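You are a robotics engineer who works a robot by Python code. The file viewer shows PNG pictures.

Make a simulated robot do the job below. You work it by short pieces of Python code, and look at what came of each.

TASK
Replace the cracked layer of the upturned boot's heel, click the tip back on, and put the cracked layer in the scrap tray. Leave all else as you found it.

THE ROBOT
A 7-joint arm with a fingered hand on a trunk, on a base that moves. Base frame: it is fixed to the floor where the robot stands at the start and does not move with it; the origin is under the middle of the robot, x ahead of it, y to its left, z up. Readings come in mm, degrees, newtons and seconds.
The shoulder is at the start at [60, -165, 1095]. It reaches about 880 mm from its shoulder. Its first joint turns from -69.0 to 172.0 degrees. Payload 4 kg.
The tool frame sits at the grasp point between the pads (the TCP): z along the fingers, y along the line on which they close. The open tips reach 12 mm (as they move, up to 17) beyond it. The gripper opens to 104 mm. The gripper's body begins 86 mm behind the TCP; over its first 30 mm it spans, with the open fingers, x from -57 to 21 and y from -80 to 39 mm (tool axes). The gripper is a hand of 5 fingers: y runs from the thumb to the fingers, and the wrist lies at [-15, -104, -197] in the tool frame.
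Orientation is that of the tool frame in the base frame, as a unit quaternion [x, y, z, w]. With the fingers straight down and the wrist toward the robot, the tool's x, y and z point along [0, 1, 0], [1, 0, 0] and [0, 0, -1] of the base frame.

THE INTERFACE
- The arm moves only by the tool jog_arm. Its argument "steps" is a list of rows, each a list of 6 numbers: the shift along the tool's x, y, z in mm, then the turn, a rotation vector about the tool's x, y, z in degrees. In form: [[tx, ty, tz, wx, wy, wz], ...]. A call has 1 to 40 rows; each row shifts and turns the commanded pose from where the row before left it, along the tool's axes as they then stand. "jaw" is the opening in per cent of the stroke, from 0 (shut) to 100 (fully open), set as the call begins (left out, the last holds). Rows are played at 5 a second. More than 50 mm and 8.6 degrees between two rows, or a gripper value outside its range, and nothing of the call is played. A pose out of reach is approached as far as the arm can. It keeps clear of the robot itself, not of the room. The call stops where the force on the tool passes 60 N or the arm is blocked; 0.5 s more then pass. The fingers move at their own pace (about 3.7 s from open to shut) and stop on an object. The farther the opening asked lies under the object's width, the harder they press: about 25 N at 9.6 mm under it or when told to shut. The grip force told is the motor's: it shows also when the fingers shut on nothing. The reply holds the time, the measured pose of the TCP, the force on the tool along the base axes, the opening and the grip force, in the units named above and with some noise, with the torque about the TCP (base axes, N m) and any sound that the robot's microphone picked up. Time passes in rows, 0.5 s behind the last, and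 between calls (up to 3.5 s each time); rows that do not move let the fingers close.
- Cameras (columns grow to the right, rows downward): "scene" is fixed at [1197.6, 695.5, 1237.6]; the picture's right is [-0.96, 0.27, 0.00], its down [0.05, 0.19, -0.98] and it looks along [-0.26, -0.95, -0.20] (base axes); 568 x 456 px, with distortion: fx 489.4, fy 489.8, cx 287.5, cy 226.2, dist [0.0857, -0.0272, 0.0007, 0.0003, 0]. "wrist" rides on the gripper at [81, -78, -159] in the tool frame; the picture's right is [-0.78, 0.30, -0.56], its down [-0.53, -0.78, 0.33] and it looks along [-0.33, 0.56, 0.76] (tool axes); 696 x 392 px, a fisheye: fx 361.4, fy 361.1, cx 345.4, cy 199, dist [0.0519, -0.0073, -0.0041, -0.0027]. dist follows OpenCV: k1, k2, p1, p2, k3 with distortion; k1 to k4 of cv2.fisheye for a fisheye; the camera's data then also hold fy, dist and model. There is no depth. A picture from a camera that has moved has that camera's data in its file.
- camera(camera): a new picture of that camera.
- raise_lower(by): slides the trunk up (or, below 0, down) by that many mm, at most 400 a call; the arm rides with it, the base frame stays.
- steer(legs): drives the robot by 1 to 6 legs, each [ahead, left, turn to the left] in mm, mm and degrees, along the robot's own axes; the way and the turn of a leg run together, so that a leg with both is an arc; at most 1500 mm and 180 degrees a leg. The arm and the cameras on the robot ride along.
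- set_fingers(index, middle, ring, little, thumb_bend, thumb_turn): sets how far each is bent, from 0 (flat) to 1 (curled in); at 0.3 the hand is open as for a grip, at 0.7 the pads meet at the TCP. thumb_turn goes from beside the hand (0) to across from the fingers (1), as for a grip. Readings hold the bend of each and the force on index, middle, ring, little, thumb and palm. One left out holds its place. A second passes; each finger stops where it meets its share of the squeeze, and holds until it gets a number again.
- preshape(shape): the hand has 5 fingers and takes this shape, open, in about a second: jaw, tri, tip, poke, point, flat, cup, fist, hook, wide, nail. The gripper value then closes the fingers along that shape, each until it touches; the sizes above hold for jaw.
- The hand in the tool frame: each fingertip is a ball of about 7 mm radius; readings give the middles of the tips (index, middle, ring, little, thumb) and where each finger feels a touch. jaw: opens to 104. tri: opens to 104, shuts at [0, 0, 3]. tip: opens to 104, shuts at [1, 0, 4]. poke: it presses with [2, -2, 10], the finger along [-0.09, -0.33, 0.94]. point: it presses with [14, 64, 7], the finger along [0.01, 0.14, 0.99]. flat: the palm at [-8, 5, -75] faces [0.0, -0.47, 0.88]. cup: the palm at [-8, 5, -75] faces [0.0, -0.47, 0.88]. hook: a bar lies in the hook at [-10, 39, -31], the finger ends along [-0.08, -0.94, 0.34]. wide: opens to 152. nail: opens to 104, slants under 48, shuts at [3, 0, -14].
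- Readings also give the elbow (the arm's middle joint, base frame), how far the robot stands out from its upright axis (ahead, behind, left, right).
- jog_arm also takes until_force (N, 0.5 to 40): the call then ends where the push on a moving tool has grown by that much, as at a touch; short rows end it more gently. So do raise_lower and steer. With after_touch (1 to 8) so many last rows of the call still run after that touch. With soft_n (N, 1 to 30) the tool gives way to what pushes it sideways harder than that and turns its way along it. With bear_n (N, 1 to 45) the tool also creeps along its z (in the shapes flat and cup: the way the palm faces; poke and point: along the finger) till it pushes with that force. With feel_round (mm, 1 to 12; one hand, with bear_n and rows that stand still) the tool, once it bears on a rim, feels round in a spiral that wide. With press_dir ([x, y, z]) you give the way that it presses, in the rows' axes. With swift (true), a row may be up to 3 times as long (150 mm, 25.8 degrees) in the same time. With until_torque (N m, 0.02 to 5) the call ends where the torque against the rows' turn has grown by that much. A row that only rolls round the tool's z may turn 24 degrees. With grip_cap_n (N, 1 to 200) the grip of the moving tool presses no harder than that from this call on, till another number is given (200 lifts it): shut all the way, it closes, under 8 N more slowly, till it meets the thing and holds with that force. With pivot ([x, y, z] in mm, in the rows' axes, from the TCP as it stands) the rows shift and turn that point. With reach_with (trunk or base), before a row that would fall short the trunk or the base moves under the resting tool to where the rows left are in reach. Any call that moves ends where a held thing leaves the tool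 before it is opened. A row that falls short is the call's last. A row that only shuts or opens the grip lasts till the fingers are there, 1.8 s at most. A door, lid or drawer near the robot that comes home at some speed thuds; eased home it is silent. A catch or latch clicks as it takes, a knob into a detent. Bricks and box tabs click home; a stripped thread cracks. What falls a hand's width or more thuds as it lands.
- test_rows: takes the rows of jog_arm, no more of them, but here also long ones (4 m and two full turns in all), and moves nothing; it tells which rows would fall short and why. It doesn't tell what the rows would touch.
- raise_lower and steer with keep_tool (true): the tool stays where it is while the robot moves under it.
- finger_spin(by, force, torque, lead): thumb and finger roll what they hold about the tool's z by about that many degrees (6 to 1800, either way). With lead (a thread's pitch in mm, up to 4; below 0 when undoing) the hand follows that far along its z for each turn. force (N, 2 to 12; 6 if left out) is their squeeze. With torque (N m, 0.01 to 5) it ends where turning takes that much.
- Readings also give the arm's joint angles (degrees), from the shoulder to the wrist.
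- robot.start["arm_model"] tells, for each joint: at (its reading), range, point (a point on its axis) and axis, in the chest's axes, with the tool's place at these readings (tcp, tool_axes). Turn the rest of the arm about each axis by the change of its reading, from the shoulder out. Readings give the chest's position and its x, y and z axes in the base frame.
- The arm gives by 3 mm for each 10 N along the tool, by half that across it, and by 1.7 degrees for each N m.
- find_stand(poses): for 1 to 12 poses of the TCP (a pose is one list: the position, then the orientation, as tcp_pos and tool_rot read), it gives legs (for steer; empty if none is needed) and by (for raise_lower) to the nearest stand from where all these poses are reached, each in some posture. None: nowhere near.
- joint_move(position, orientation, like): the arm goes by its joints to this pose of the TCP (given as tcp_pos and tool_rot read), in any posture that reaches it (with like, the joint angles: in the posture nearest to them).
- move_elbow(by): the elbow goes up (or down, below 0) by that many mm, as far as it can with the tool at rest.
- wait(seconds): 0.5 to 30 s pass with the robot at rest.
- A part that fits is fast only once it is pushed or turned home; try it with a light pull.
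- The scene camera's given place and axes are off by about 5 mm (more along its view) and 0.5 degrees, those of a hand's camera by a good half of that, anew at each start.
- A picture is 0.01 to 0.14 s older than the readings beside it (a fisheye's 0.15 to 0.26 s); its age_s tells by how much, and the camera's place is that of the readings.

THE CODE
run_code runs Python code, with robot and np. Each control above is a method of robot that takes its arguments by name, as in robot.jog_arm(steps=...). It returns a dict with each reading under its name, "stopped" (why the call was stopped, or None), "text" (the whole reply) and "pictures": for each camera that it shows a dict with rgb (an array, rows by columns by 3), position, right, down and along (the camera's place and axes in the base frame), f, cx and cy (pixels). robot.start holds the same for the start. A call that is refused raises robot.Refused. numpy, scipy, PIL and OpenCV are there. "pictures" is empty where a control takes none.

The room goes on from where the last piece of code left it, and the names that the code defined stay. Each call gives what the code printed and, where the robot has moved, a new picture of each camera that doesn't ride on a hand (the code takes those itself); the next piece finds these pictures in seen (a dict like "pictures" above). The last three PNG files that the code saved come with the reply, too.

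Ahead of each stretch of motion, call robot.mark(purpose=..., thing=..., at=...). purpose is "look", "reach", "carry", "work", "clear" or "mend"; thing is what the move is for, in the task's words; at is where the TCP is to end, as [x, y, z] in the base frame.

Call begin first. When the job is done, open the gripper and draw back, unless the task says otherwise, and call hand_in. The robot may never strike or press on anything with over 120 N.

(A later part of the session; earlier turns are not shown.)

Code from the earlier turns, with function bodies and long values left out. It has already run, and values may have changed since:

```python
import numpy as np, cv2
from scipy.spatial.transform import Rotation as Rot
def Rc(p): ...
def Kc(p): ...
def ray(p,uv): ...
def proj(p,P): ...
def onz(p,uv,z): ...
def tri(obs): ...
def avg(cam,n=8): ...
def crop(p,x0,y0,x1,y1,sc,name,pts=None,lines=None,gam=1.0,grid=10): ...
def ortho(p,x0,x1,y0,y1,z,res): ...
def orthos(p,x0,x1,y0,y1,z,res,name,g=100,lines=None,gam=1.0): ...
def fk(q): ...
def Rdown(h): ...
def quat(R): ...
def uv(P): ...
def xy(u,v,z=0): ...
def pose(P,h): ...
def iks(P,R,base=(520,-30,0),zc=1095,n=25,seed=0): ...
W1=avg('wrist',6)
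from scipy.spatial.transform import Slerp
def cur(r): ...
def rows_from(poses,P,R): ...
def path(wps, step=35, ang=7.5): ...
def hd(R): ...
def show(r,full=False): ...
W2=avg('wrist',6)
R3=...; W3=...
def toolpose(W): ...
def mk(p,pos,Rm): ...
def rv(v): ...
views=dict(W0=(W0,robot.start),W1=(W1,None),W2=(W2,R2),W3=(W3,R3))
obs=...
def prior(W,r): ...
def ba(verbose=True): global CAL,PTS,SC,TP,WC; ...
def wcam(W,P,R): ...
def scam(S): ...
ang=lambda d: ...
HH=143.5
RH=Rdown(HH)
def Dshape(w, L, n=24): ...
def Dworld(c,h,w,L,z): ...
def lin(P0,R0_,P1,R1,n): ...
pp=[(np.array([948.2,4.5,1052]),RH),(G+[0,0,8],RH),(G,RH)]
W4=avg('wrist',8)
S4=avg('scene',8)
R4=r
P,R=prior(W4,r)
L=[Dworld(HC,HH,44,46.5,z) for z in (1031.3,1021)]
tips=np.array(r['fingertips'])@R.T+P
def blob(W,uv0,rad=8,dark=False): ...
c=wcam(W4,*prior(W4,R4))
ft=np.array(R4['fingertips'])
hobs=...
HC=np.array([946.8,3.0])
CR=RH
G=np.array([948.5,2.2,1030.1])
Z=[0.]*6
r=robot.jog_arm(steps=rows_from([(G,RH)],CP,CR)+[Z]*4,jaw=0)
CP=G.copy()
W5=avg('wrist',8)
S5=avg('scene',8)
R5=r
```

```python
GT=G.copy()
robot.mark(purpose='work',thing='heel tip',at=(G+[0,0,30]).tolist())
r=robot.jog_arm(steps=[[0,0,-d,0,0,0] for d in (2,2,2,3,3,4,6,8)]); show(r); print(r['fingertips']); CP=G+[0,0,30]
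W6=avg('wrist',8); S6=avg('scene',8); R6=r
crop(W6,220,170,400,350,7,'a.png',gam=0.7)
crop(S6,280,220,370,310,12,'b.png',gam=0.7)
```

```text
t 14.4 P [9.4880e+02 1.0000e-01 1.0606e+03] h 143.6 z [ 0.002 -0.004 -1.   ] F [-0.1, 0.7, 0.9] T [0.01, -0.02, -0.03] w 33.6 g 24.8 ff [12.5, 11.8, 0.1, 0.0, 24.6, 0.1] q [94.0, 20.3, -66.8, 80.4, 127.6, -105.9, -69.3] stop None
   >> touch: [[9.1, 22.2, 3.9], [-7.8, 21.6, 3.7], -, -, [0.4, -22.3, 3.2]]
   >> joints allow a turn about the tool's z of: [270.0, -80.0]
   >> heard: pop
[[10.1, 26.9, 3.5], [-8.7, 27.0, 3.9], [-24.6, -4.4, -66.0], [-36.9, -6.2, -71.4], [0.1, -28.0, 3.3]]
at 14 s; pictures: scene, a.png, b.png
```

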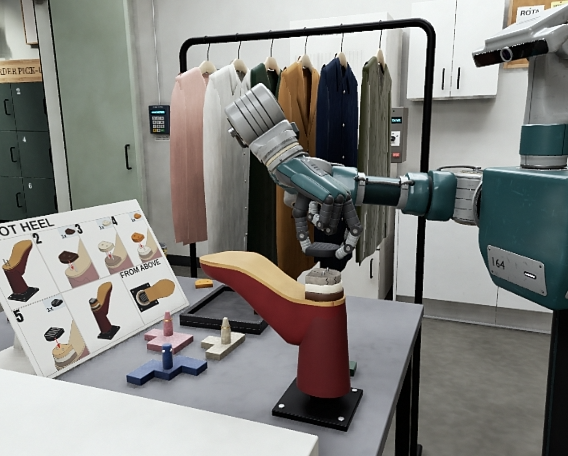

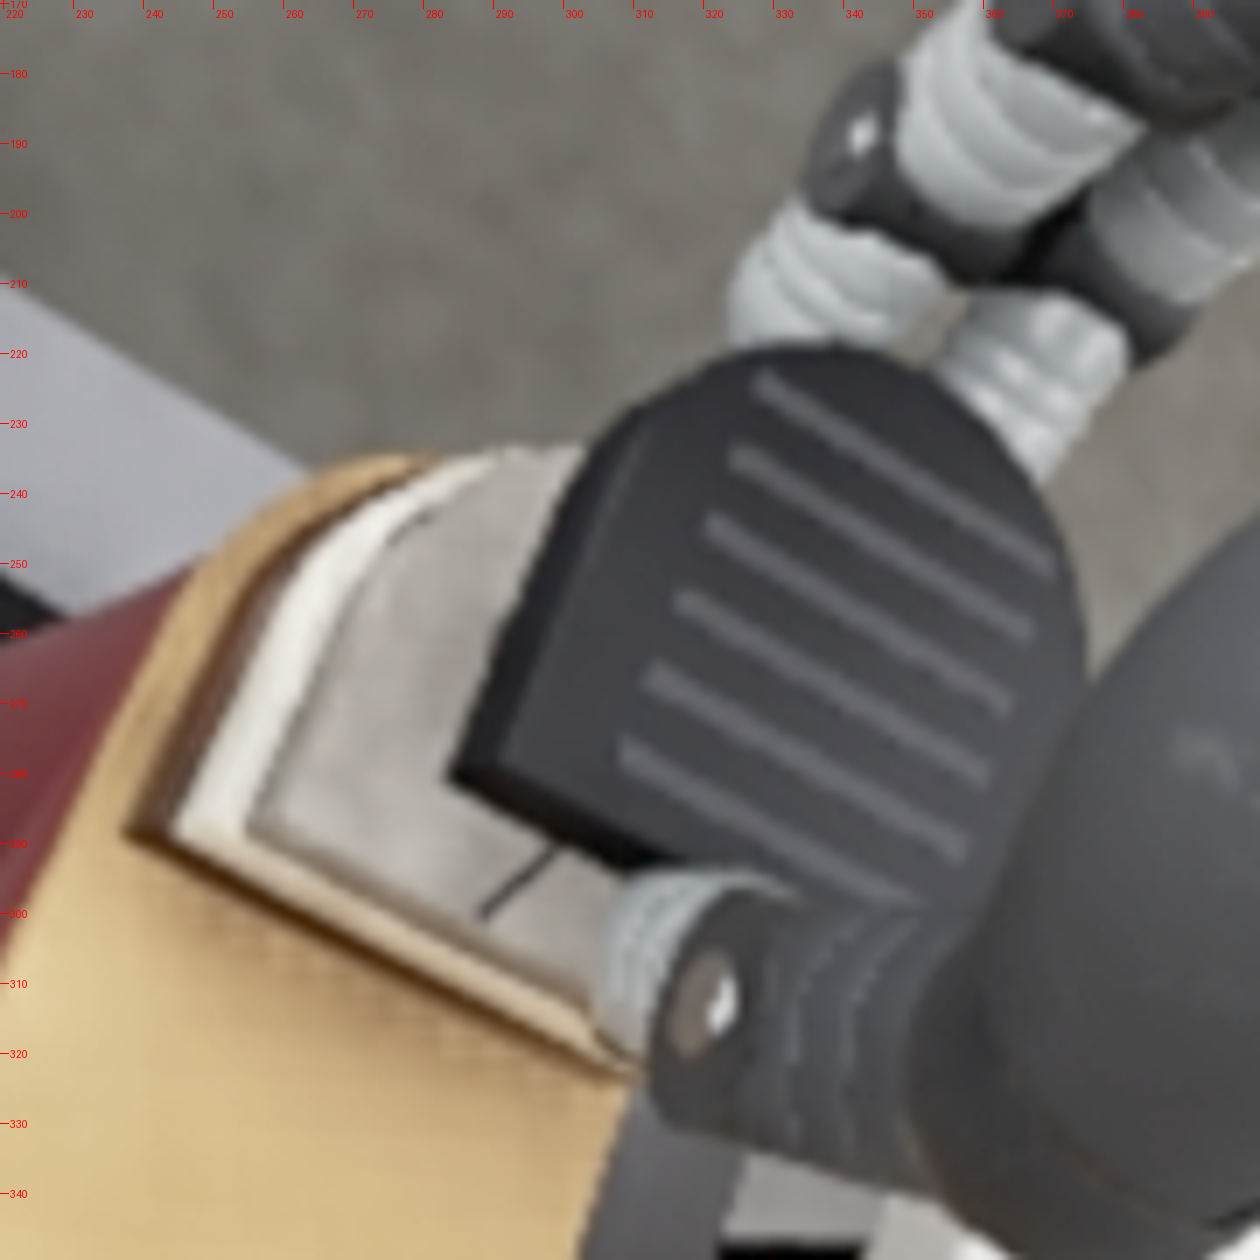

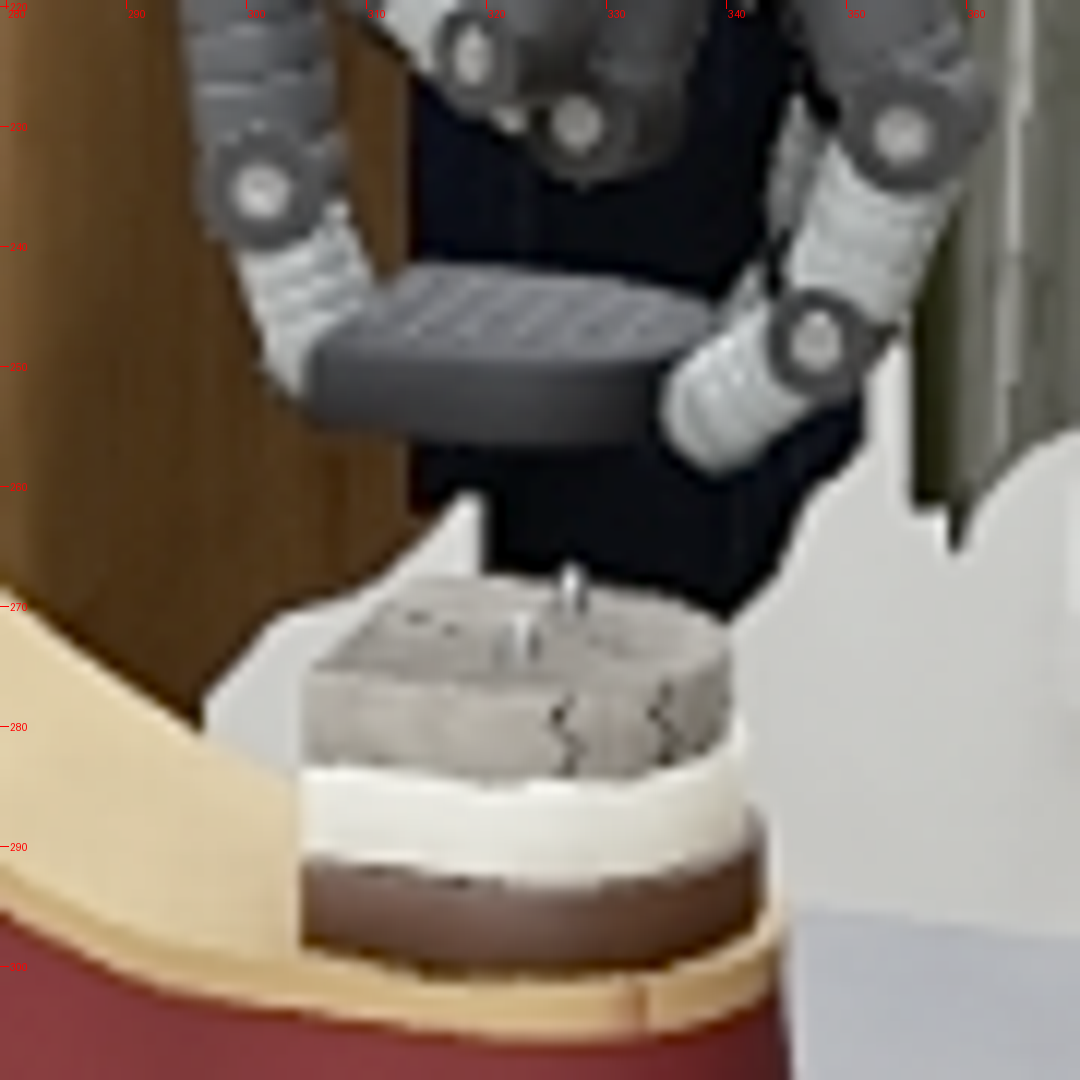

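```python
ZT=801
orthos(wcam(W4,*TP['W4']),700,1200,-450,150,ZT+8,0.6,'a.png',g=50)
for spot,h in (((850,-285),143.5),((850,-285),120),((850,-285),100),((850,-285),80)):
    pp=path([[*CP,HH],[905,-90,1050,HH*.7+h*.3],[spot[0]+3,spot[1]+15,915,h],[*spot,830,h],[*spot,810,h]],step=42)
    print(spot,h,len(pp),robot.test_rows(steps=rows_from(pp,CP,CR))['text'])
    o=iks([*spot,810],Rdown(h),base=(497,-24,0),n=8); print([(round(m),q.round().tolist(),e.round().tolist()) for m,q,e in o[:3]])
```

```text
(850, -285) 143.5 11 every row is in reach
fingertips at the last pose, as now bent (base frame): [[825.0, -281.0, 807.0], [836.0, -266.0, 807.0], [870.0, -270.0, 878.0], [878.0, -262.0, 883.0], [875.0, -305.0, 809.0]]
[(17, [59.0, 71.0, -68.0, 107.0, -67.0, 98.0, 73.0], [671.0, -503.0, 1034.0]), (15, [52.0, 69.0, -59.0, 107.0, -68.0, 100.0, 74.0], [669.0, -501.0, 1020.0]), (10, [-56.0, 120.0, 30.0, 107.0, -45.0, 73.0, 57.0], [713.0, -479.0, 1179.0])]
(850, -285) 120 11 every row is in reach
fingertips at the last pose, as now bent (base frame): [[830.0, -271.0, 807.0], [847.0, -262.0, 807.0], [875.0, -279.0, 878.0], [887.0, -275.0, 883.0], [866.0, -313.0, 809.0]]
[(31, [53.0, 77.0, -63.0, 110.0, -63.0, 84.0, 87.0], [634.0, -517.0, 1047.0]), (29, [44.0, 76.0, -52.0, 110.0, -65.0, 86.0, 88.0], [631.0, -515.0, 1033.0]), (22, [-44.0, 119.0, 14.0, 110.0, -35.0, 59.0, 65.0], [689.0, -483.0, 1203.0])]
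(850, -285) 100 11 every row is in reach
fingertips at the last pose, as now bent (base frame): [[838.0, -265.0, 807.0], [856.0, -261.0, 807.0], [877.0, -288.0, 878.0], [889.0, -287.0, 883.0], [857.0, -316.0, 809.0]]
[(30, [63.0, 85.0, -77.0, 114.0, -61.0, 68.0, 99.0], [603.0, -526.0, 1076.0]), (30, [8.0, 73.0, -13.0, 114.0, 109.0, -82.0, -75.0], [589.0, -513.0, 996.0]), (27, [-39.0, 106.0, 14.0, 114.0, 134.0, -55.0, -92.0], [632.0, -515.0, 1159.0])]
(850, -285) 80 12 every row is in reach
fingertips at the last pose, as now bent (base frame): [[847.0, -261.0, 808.0], [866.0, -264.0, 808.0], [876.0, -296.0, 878.0], [887.0, -300.0, 883.0], [847.0, -316.0, 809.0]]
[(24, [45.0, 91.0, -62.0, 120.0, -64.0, 54.0, 115.0], [571.0, -529.0, 1093.0]), (24, [-20.0, 107.0, -8.0, 120.0, 135.0, -40.0, -79.0], [606.0, -515.0, 1179.0]), (24, [-3.0, 93.0, -16.0, 120.0, 119.0, -52.0, -67.0], [576.0, -529.0, 1108.0])]
at 14 s; pictures: scene, a.png
```

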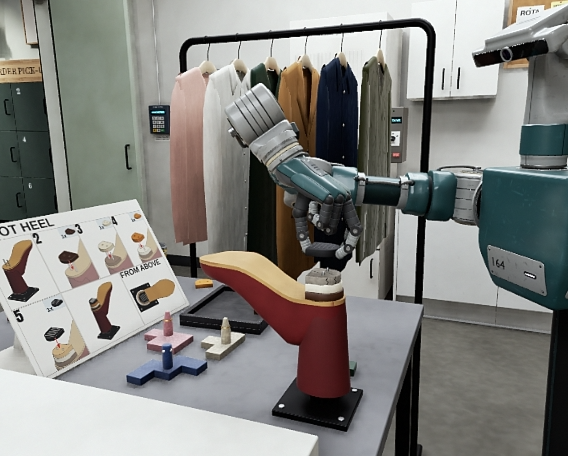

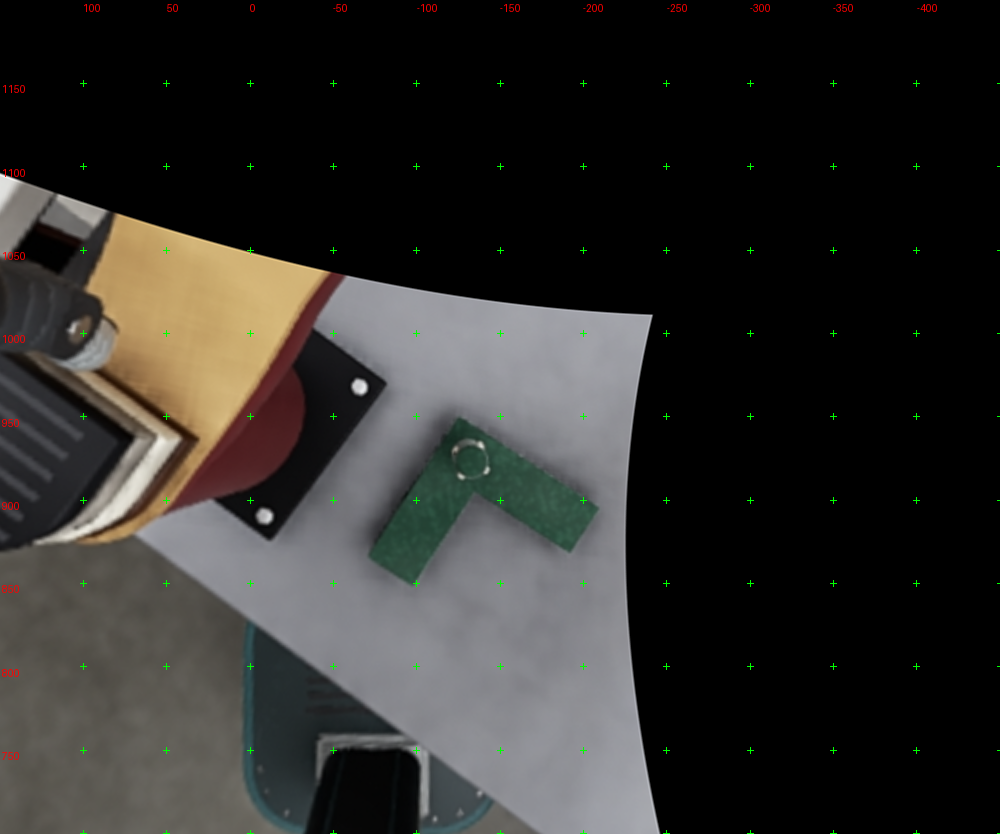

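```python
SP=np.array([835,-285,811.5]); HS=130
robot.mark(purpose='carry',thing='heel tip',at=SP.tolist())
pp=path([[*CP,HH],[900,-90,1050,140],[840,-265,915,HS+1],[835,-285,840,HS]],step=44)+[(np.array([835,-285,824.]),Rdown(HS))]
rows=rows_from(pp,CP,CR); t=robot.test_rows(steps=rows)['text']; assert t.startswith('every row'),t
r=robot.jog_arm(steps=rows); show(r); CP,CR=pp[-1]
assert not r['stopped']
r=robot.jog_arm(steps=[[0,0,d,0,0,0] for d in (4,3,2,1.5,1.5,1.5,1.5,1.5,1.5)],until_force=2.5); show(r)
W7=avg('wrist',6); R7=r
crop(W7,0,0,696,392,2,'w.png',grid=50)
```

```text
t 17.5 P [ 838.8 -290.7  827.9] h 130.0 z [ 0.005 -0.009 -1.   ] F [-0.4, -0.7, -0.7] T [-0.05, -0.01, -0.03] w 34.2 g 25.0 ff [13.5, 14.2, 0.0, 0.0, 26.1, 0.0] q [60.6, 77.2, -68.9, 112.1, 117.2, -90.0, -97.6] stop None
   >> touch: [[6.9, 20.5, 4.0], [-8.1, 22.3, 3.9], -, -, [-0.7, -24.5, 2.9]]
   >> joints allow a turn about the tool's z of: [110.0, -110.0]
t 19.7 P [ 836.1 -290.   811.2] h 130.0 z [ 0.005 -0.009 -1.   ] F [-0.5, -0.3, -0.1] T [0.0, -0.01, -0.04] w 34.5 g 25.1 ff [14.0, 13.5, 0.0, 0.0, 26.1, 0.1] q [59.0, 76.9, -69.5, 111.7, 116.0, -88.3, -98.6] stop stopped in row 9: the force on the tool changed by as much as was asked; the commanded pose now lies on the row's line, as far along as the tool got
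   >> touch: [[6.8, 20.3, 3.9], [-8.0, 22.4, 3.9], -, -, [-1.3, -23.8, 2.8]]
   >> joints allow a turn about the tool's z of: [90.0, -110.0]
   >> stopped in row 9: the force on the tool changed by as much as was asked; the commanded pose now lies on the row's line, as far along as the tool got
at 20 s; pictures: scene, w.png
```

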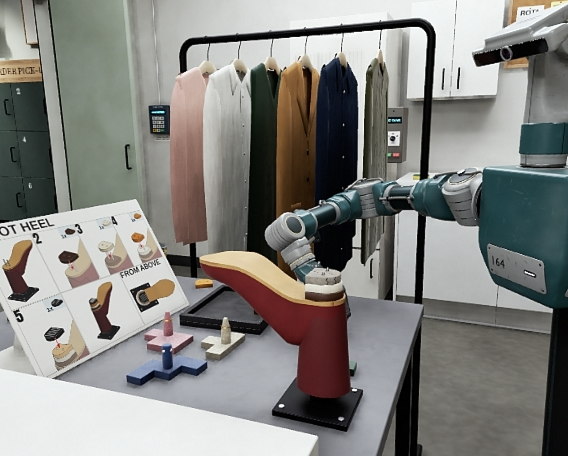

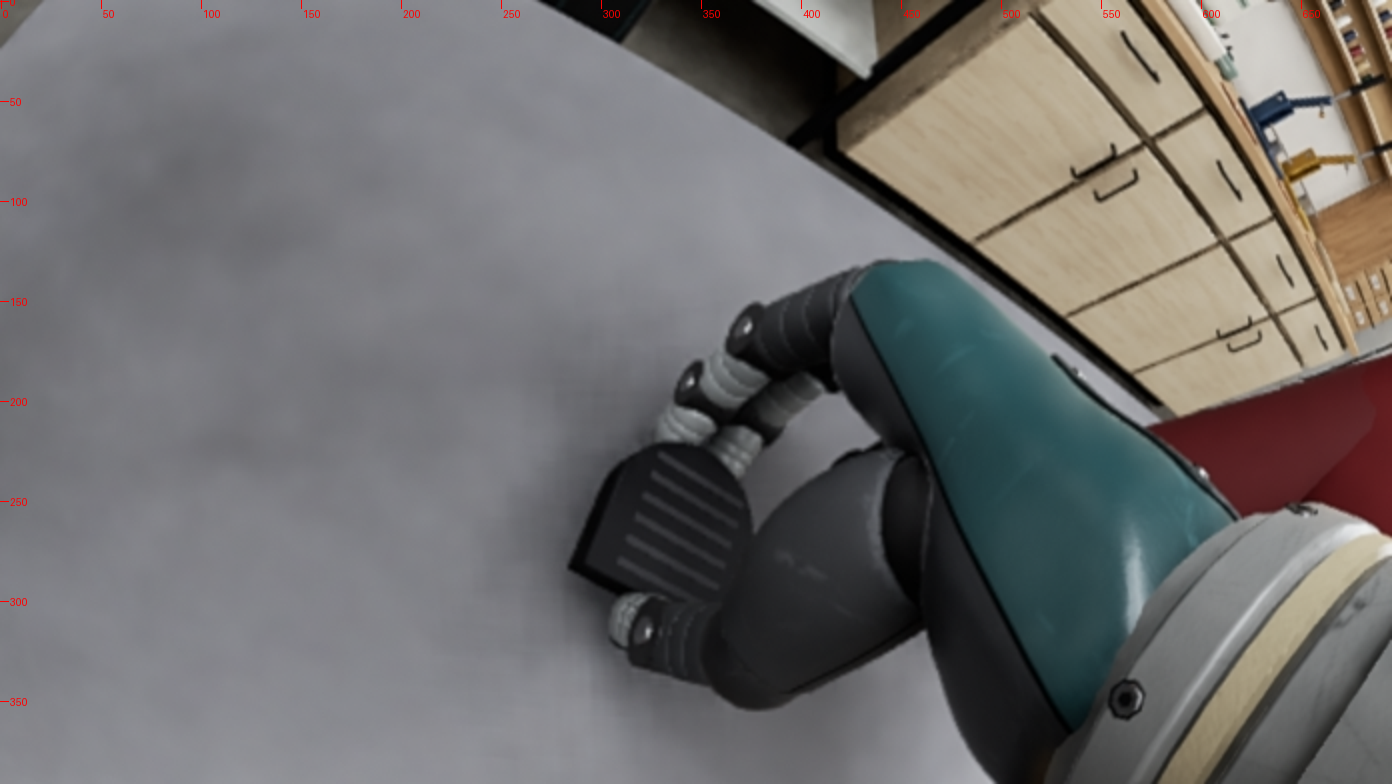

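```python
CP,CR=prior(W7,R7); print(CP,CR[:,2]); TIPREST=(CP.copy(),CR.copy())
robot.mark(purpose='clear',thing='heel tip',at=(CP+[0,0,30]).tolist())
pp=[(CP,CR)]*3+[(CP+[0,0,6],CR),(CP+[0,0,30],Rdown(HS))]
r=robot.jog_arm(steps=rows_from(pp,CP,CR),jaw=62); show(r); CP,CR=pp[-1]
W8=avg('wrist',6); R8=r
assert r['gripper_force']<2
robot.mark(purpose='reach',thing='cracked layer',at=[948,2.5,1048])
pp=path([[*CP,HS],[842,-265,930,HS+1],[905,-90,1065,140],[945,-3,1066,HH],[948,2.5,1048,HH]],step=44)
rows=rows_from(pp,CP,CR); t=robot.test_rows(steps=rows)['text']; assert t.startswith('every row'),t
print([p[0].round().tolist() for p in pp])
r=robot.jog_arm(steps=rows); show(r); CP,CR=pp[-1]
W9=avg('wrist',8); S9=avg('scene',8); R9=r
crop(W8,200,170,400,370,4,'w.png',gam=.7)
crop(W9,220,170,400,350,7,'a.png',gam=0.8)
crop(S9,280,220,370,310,12,'b.png',gam=0.7)
```

```text
[ 836.81770455 -289.36365083  811.77417355] [ 0.00545061 -0.0089339  -0.99994524]
t 22.4 P [ 836.8 -288.4  840.4] h 130.0 z [-0.003  0.003 -1.   ] F [0.2, -0.2, -0.2] T [0.0, -0.02, -0.03] w 65.8 g 0.0 ff [0.0, 0.1, 0.0, 0.1, 0.0, 0.1] q [61.1, 77.6, -67.2, 112.4, 119.2, -91.6, -96.8] stop None
   >> joints allow a turn about the tool's z of: [110.0, -110.0]
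[[838.0, -282.0, 882.0], [841.0, -270.0, 920.0], [846.0, -250.0, 955.0], [854.0, -225.0, 986.0], [864.0, -197.0, 1014.0], [875.0, -166.0, 1037.0], [888.0, -132.0, 1055.0], [903.0, -96.0, 1065.0], [919.0, -59.0, 1066.0], [936.0, -22.0, 1066.0], [948.0, 2.0, 1048.0]]
t 25.1 P [ 948.5    1.9 1049.2] h 143.7 z [-0.01   0.002 -1.   ] F [1.1, 0.6, 0.0] T [0.02, 0.0, 0.0] w 65.7 g 0.1 ff [0.1, 0.1, 0.1, 0.0, 0.0, 0.1] q [91.9, 20.3, -65.8, 81.4, 126.5, -105.6, -69.0] stop None
   >> joints allow a turn about the tool's z of: [270.0, -90.0]
at 25 s; pictures: scene, w.png, a.png, b.png
```

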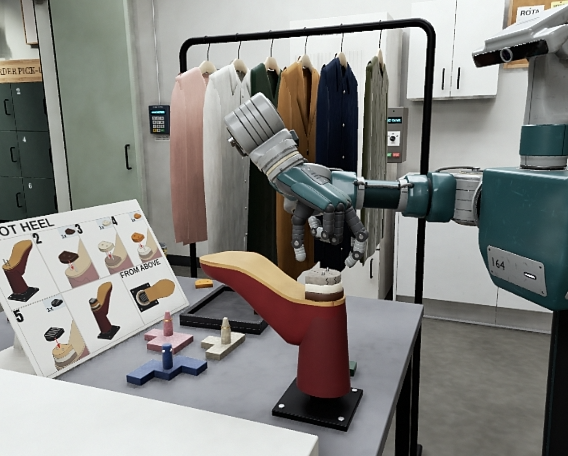

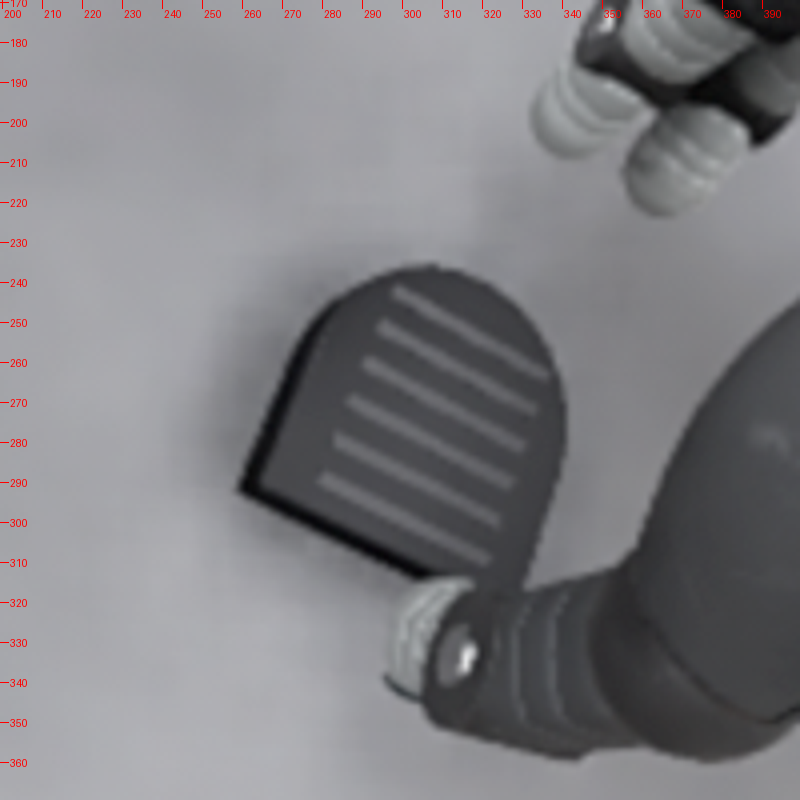

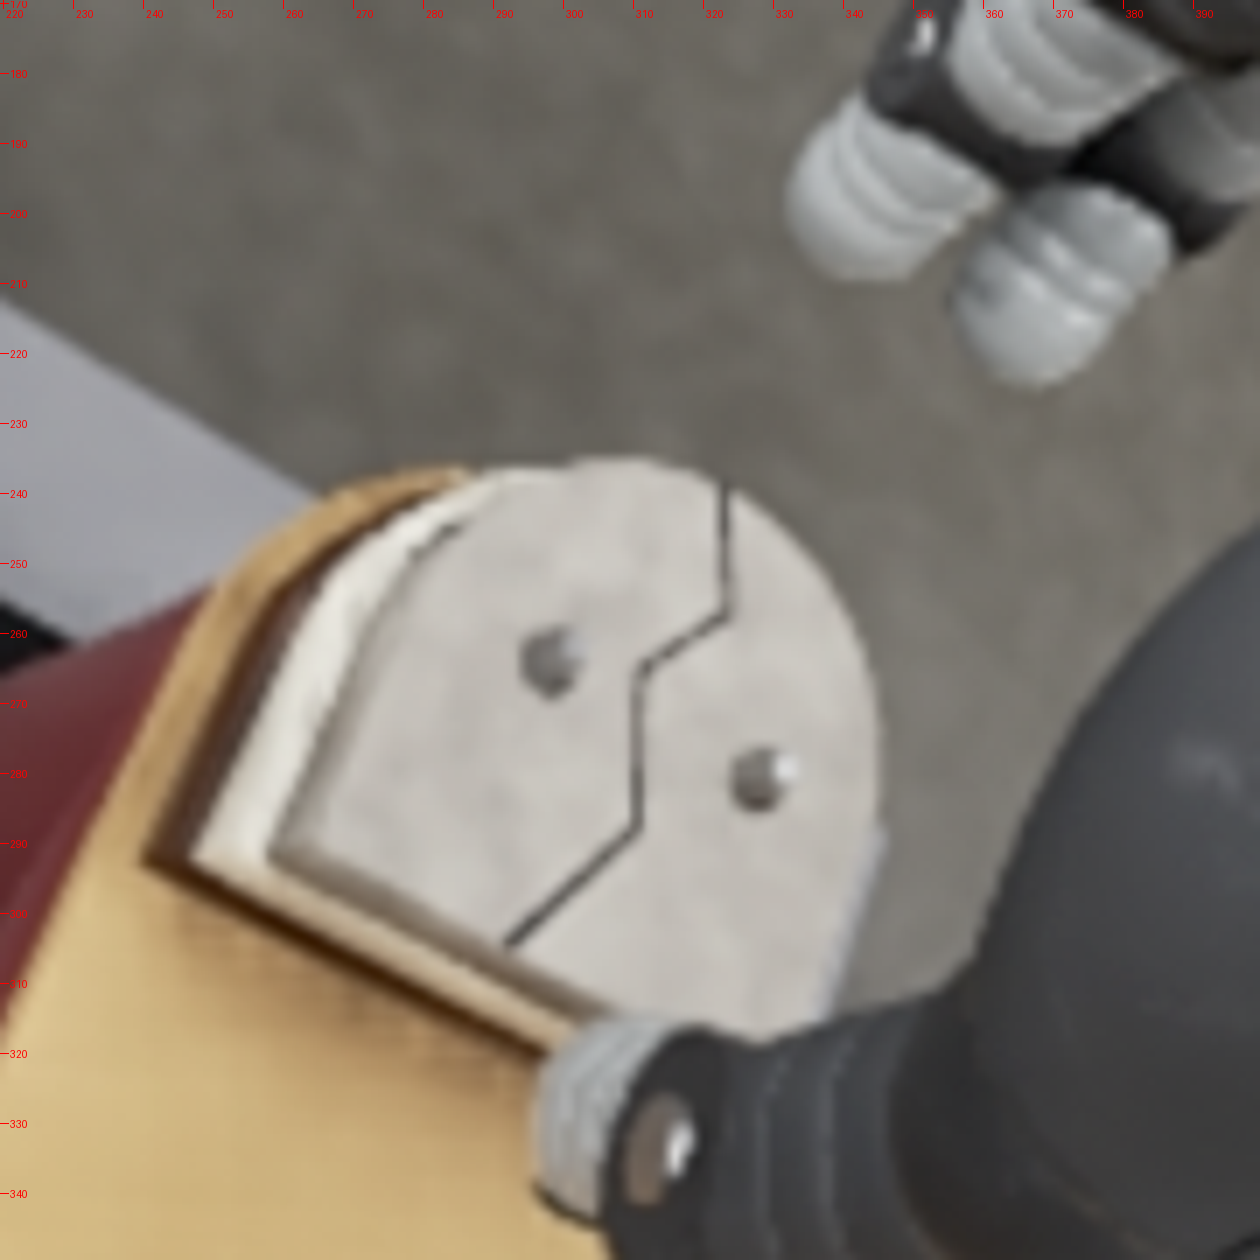

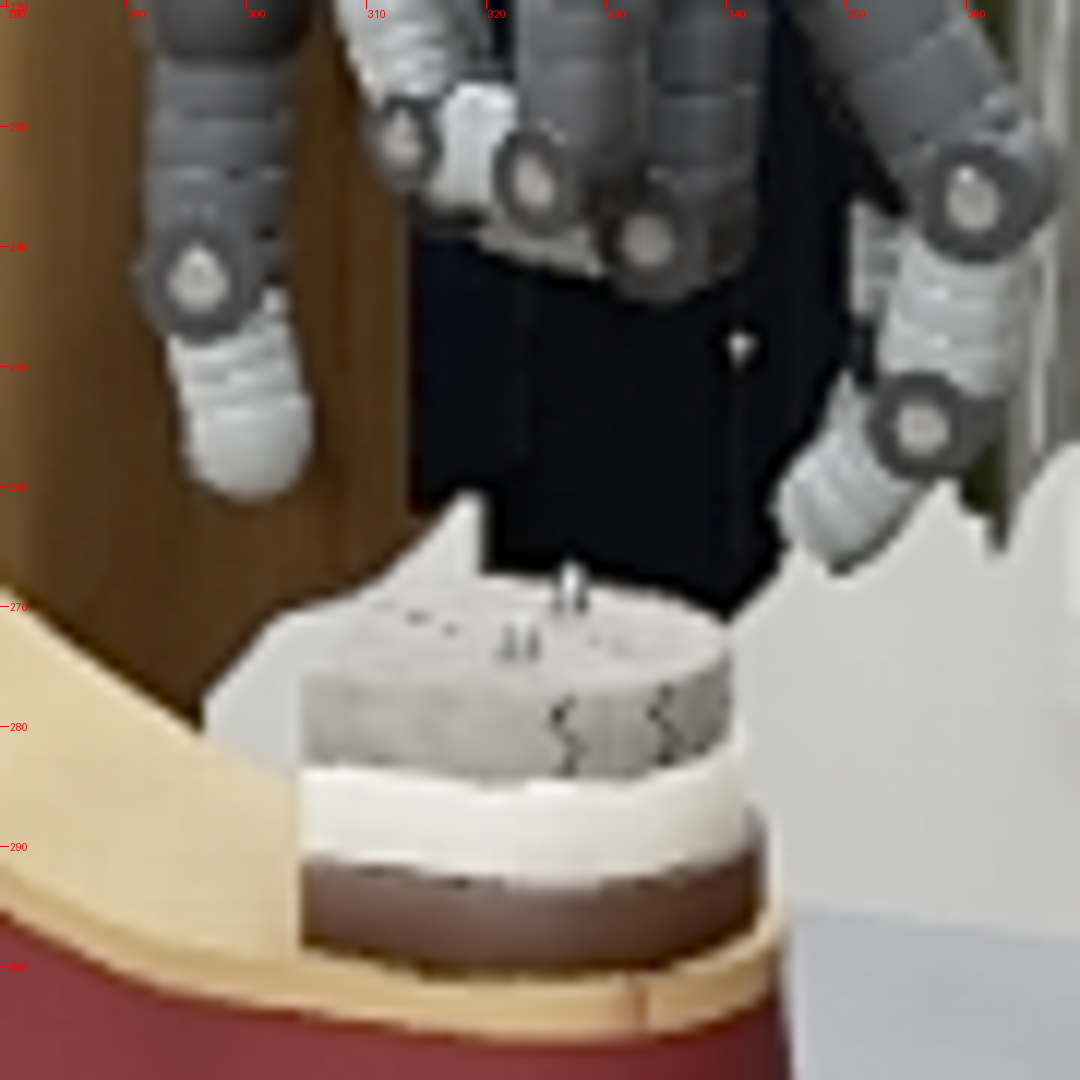

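```python
def patch(c,X,half,res):
    a=ortho(c,X[0]-half,X[0]+half,X[1]-half,X[1]+half,X[2],res).astype(np.float32).mean(2); return a
def match(cref,c,X,half,res,srch=4):
    a=patch(cref,X,half,res); b=patch(c,X,half+srch,res)
    m=cv2.matchTemplate(b,a,cv2.TM_CCOEFF_NORMED); i,j=np.unravel_index(m.argmax(),m.shape)
    if i in(0,m.shape[0]-1) or j in (0,m.shape[1]-1): return None,0
    di=.5*(m[i-1,j]-m[i+1,j])/(m[i-1,j]-2*m[i,j]+m[i+1,j]); dj=.5*(m[i,j-1]-m[i,j+1])/(m[i,j-1]-2*m[i,j]+m[i,j+1])
    Xs=np.array([X[0]+srch-(i+di)*res,X[1]+srch-(j+dj)*res,X[2]])
    return proj(c,Xs),m.max()
c4=wcam(W4,*TP['W4'])
LM={n:onz(c4,u,z) for n,(u,z) in dict(b2=(obs['b2']['W4'],812),b4=(obs['b4']['W4'],812),p1=((201.5,233.7),807),p2=((149,331.5),809),g1=((120,213.7),812),g2=((146,228.3),812),g3=((31.3,237),812),g4=((15,265),812),g5=((103,316),812),bc=((247.5,283.7),989)).items()}
HALF={n:8 for n in LM}; HALF['bc']=4
def track(W,P,R,srch=5):
    c=wcam(W,P,R); out={}
    for n,X in LM.items():
        u=proj(c,X)
        if not(8<u[0]<688 and 8<u[1]<384): continue
        u,s=match(c4,c,X,HALF[n],0.25,srch)
        if s>0.85: out[n]=u
    return out
for k,(W_,r_) in dict(W3=(W3,R3),W4=(W4,R4),W5=(W5,R5),W6=(W6,R6),W9=(W9,R9)).items():
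    views[k]=(W_,r_); o=track(W_,*(TP[k] if k in TP else prior(W_,r_)),srch=6); print(k,list(o))
    for n,u in o.items(): obs.setdefault(n,{})[k]=tuple(u)
o=track(W2,*TP['W2']); print(list(o))
for n in ('p1','g1','g2','b2'):
    if n in o: obs[n]['W2']=tuple(o[n])
for n,u in dict(r1m=(328.7,223.2),r1p=(370.8,250.3),r6m=(308.2,275.9),cm=(291.5,276.3)).items(): obs[n]['W5']=u
obs['pinm']=dict(W9=(301.2,261.5),S=(327.1,266.7)); obs['pinp']=dict(W9=(331.8,279.3),S=(322.8,270.6))
ba()
c9=wcam(W9,*TP['W9'])
print(onz(c9,[(298.2,264.6),(328,281)],1021))
orthos(c9,910,1000,-45,45,1021,0.1,'a.png',g=10,lines=[Dworld([947.8,2.3],HH,48,49,1021)])
```

```text
W3 ['b2', 'b4', 'p1', 'p2', 'g1', 'g2', 'g3', 'g4', 'g5', 'bc']
W4 ['b2', 'b4', 'p1', 'p2', 'g1', 'g2', 'g3', 'g4', 'g5', 'bc']
W5 ['b2', 'b4', 'p1', 'p2', 'g1', 'g2', 'g3', 'g4', 'g5', 'bc']
W6 ['b2', 'b4', 'p1', 'p2', 'g1', 'g2', 'g3', 'g4', 'g5', 'bc']
W9 ['b2', 'b4', 'p1', 'p2', 'g1', 'g2', 'g3', 'g4', 'g5', 'bc']
['b2', 'p1', 'g1', 'g2', 'bc']
b4 W1 [-0.1 -0.8]
hand W3 S [ 0.1 -0.1]
hand W3 S [0.  0.3]
hand W3 W [-1.2  0.4]
hand W3 W [-2.8 -0.9]
hand W3 W [1.9 0.3]
hand W4 S [ 0.5 -0.5]
hand W4 S [-0.1 -0.8]
hand W4 W [-0.5  1.1]
hand W4 W [-0.2 -0.3]
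cost 38.431088462751674 cal [-0.7  -1.45 -0.8  -0.08  0.35  0.06 -0.75 -7.25 -0.29  0.26  0.3   0.07]
W0 [ 230.8  209.6 1300.6] -0.1 [-1.2 -1.5  0. ]
W1 [ 724.8  188.8 1301.7] -0.31 [-0.1 -0.6  0.4]
W2 [ 920.5   29.  1139. ] 97.24 [ 1.  -1.4 -0.2]
W3 [ 948.2    9.8 1069.5] 141.93 [0.  0.  0.3]
W4 [ 949.6    2.7 1032.4] 143.61 [0.2 2.  1.3]
W5 [ 949.1    1.1 1029.1] 143.62 [ 0.2  0.2 -1. ]
W6 [9.4950e+02 8.0000e-01 1.0574e+03] 143.58 [-0.1  0.3 -3.1]
W9 [ 946.9    1.9 1049.7] 143.7 [-1.2  0.1  1.1]
b1 [942.5  59.8 812.5]
b2 [891.6  -9.6 812.9]
b3 [1020.2    3.3  813.3]
b4 [968.6 -66.4 812.9]
r1m [ 928.3   -1.9 1032.3]
r1p [ 946.3   22.2 1032.8]
r6m [ 954.2  -20.8 1032.5]
r6p [ 971.7    3.  1033.2]
cm [ 953.2  -29.6 1032.3]
cp [ 980.1    5.  1031.8]
tc [955.7 180.2 799.7]
p1 [875.8 -11.6 808.4]
p2 [971.  -80.7 794.9]
g1 [849.9 -98.1 810.9]
g2 [867.1 -71.7 811.3]
g3 [ 868.9 -191.7  808.2]
g4 [ 898.  -206.5  821.3]
g5 [ 950.8 -124.2  814. ]
bc [950.2 -33.5 987.4]
pinm [ 941.    -7.8 1027.4]
pinp [ 954.3   10.2 1027.3]
[[ 941.76054484   -6.65290301 1021.        ]
 [ 954.48313312   11.34577543 1021.        ]]
at 25 s; pictures: a.png
```

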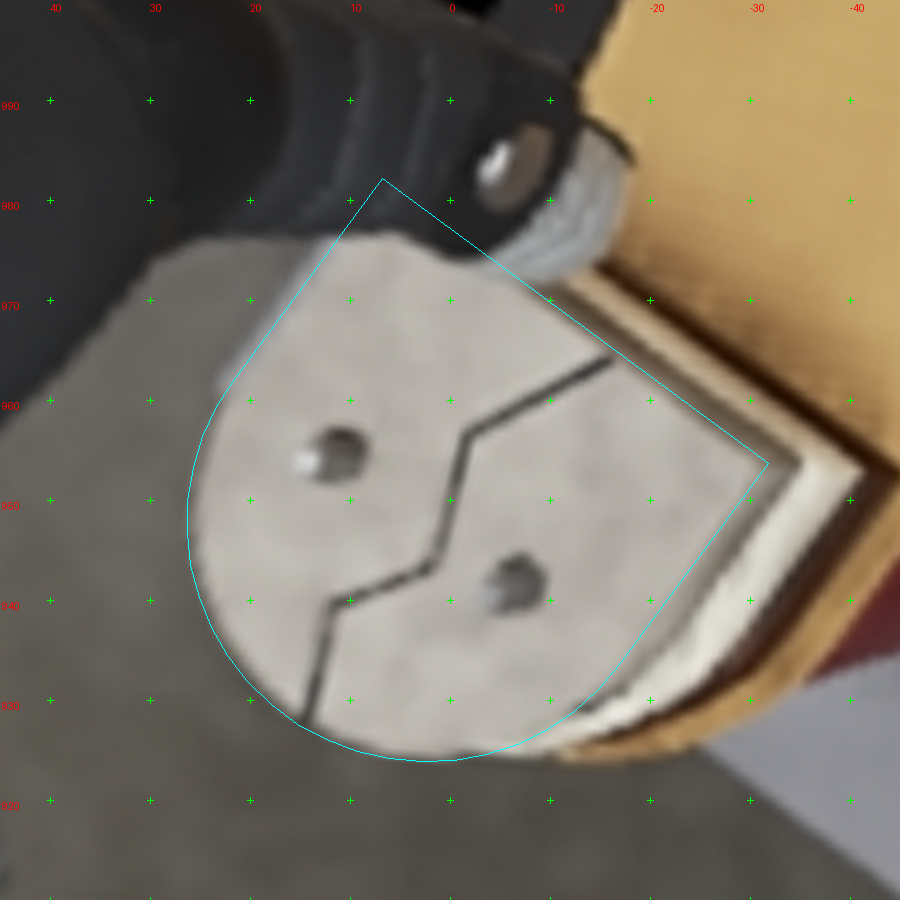

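```python
CP=np.array([947.6,1.9,1048.9]); CR=TP['W9'][1]; print(CR[:,2])
G=np.array([949.0,0.8,1019.8])
robot.mark(purpose='reach',thing='cracked layer',at=G.tolist())
pp=[(G+[0,0,15],RH),(G+[0,0,5],RH),(G,RH)]
r=robot.jog_arm(steps=rows_from(pp,CP,CR),jaw=56); show(r); CP,CR=pp[-1]
assert not r['stopped'] and np.linalg.norm(r['wrist_force'])<3
r=robot.jog_arm(steps=[Z]*3,jaw=0,grip_cap_n=14); show(r); print(r['fingertips'])
W10=avg('wrist',8); S10=avg('scene',8); R10=r
crop(W10,240,170,400,350,6,'a.png',gam=0.8)
crop(S10,280,235,370,310,12,'b.png',gam=0.7)
```

```text
[-1.10607524e-02 -2.87408057e-04 -9.99938787e-01]
t 26.2 P [ 951.5    1.4 1021.2] h 143.2 z [ 0.011  0.005 -1.   ] F [0.2, 0.1, -1.0] T [0.0, -0.02, -0.04] w 57.6 g 0.0 ff [0.1, 0.1, 0.0, 0.0, 0.0, 0.0] q [89.2, 21.9, -67.2, 84.0, 123.8, -102.7, -70.7] stop None
   >> joints allow a turn about the tool's z of: [270.0, -90.0]
t 28.0 P [ 950.5    2.5 1019.4] h 143.2 z [ 0.011  0.005 -1.   ] F [-1.7, 1.4, 0.9] T [0.02, -0.02, 0.0] w 41.7 g 13.9 ff [7.0, 6.7, 0.0, 0.1, 12.1, 0.1] q [89.1, 21.9, -67.2, 84.2, 123.8, -102.6, -70.7] stop None
   >> mean force: [-0.5, 0.58, -0.05]
   >> touch: [[7.9, 24.2, 4.3], [-6.8, 24.5, 5.1], -, -, [0.4, -22.6, 2.4]]
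   >> joints allow a turn about the tool's z of: [270.0, -90.0]
[[9.4, 27.4, 3.5], [-9.0, 27.9, 3.8], [-24.9, -7.2, -62.0], [-36.0, -6.9, -68.6], [-0.2, -28.1, 3.1]]
at 28 s; pictures: scene, a.png, b.png
```

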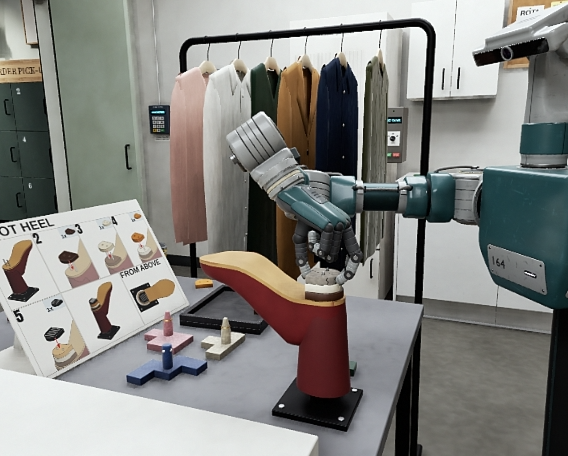

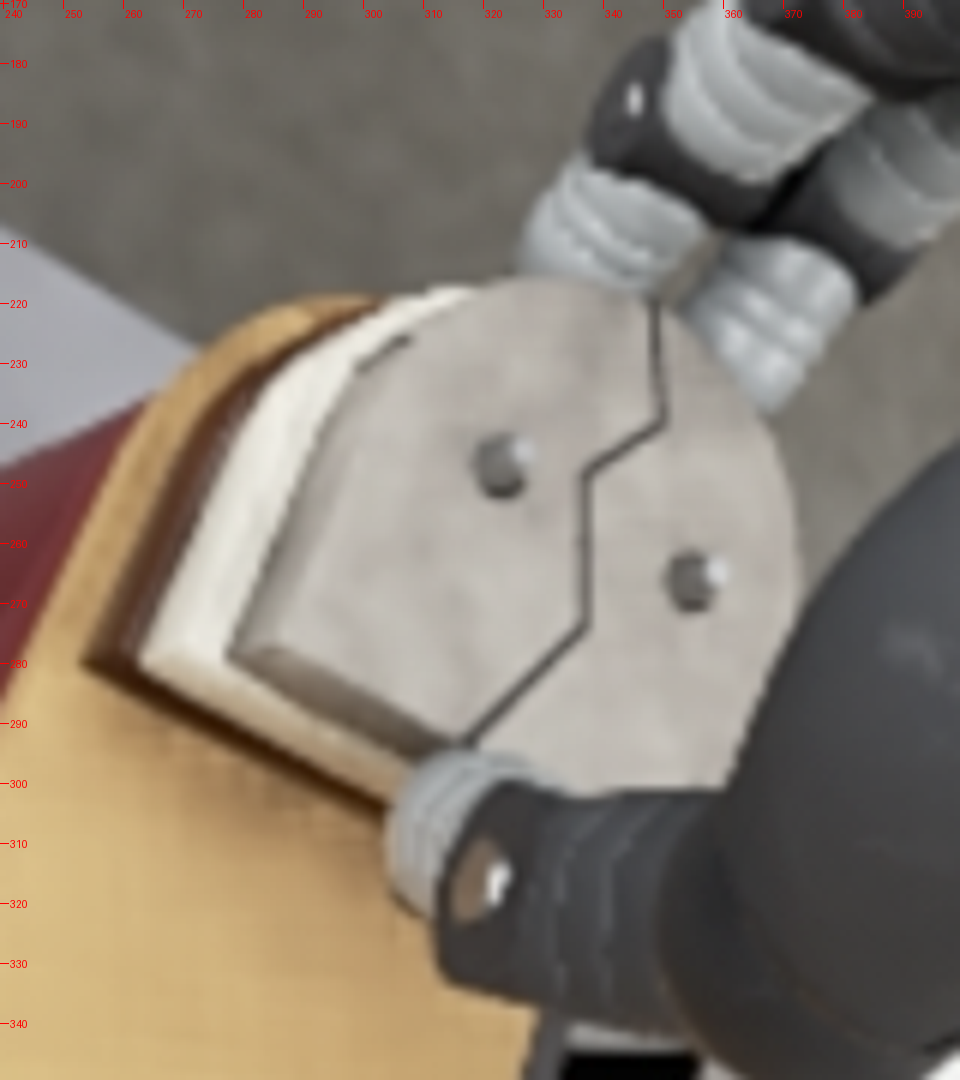

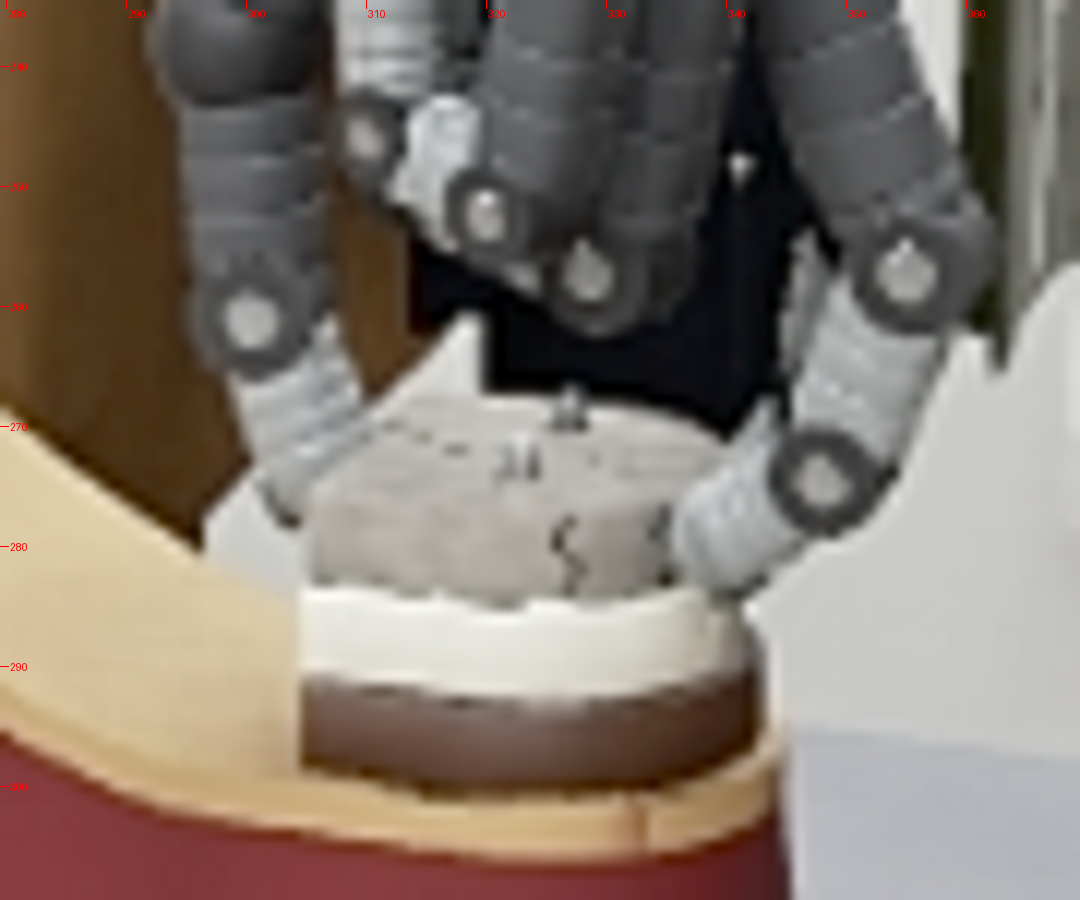

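```python
CP,CR=prior(W10,R10); print(CP,CR[:,2],hd(CR))
robot.mark(purpose='work',thing='cracked layer',at=(CP+[0,0,38]).tolist())
pp=[(CP+[0,0,d],CR) for d in (3,7,12,18,26,38)]
r=robot.jog_arm(steps=rows_from(pp,CP,CR)); show(r); CP,CR=pp[-1]
W11=avg('wrist',8); S11=avg('scene',8); R11=r
crop(W11,220,170,400,350,6,'a.png',gam=0.8)
crop(S11,280,220,370,310,12,'b.png',gam=0.7)
c1=wcam(W1,*TP['W1'])
print('tray',onz(SC,[(179.5,324.5),(259.5,334)],ZT).round(),onz(c1,(450,366),ZT).round(),onz(SC,[(222,284.5),(179,313.5),(259.5,323)],ZT+23).round(),'spare',onz(SC,[(199.4,281.5),(207,281)],ZT+12).round(1), 'card',onz(SC,[(188,305),(47,377)],ZT).round())
```

```text
[ 950.50337869    2.88236816 1019.39558368] [ 0.01115532  0.00601143 -0.99991971] 143.19736724651042
t 30.1 P [ 950.     2.8 1058.1] h 143.1 z [ 0.011  0.005 -1.   ] F [0.0, -0.4, -0.5] T [0.0, -0.03, 0.03] w 41.3 g 13.9 ff [6.8, 6.1, 0.1, 0.0, 13.0, 0.0] q [92.5, 20.4, -65.0, 81.5, 126.0, -105.5, -68.6] stop None
   >> touch: [[7.5, 24.1, 3.8], [-7.2, 22.9, 3.6], -, -, [-0.4, -23.3, 3.3]]
   >> joints allow a turn about the tool's z of: [270.0, -90.0]
tray [[1153. -404.  801.]
 [ 989. -299.  801.]] [ 868. -486.  801.] [[1028. -599.  824.]
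 [1152. -413.  824.]
 [ 987. -304.  824.]] spare [[1081.1 -680.3  813. ]
 [1059.7 -678.6  813. ]] card [[1125. -528.  801.]
 [1393. -230.  801.]]
at 30 s; pictures: scene, a.png, b.png
```

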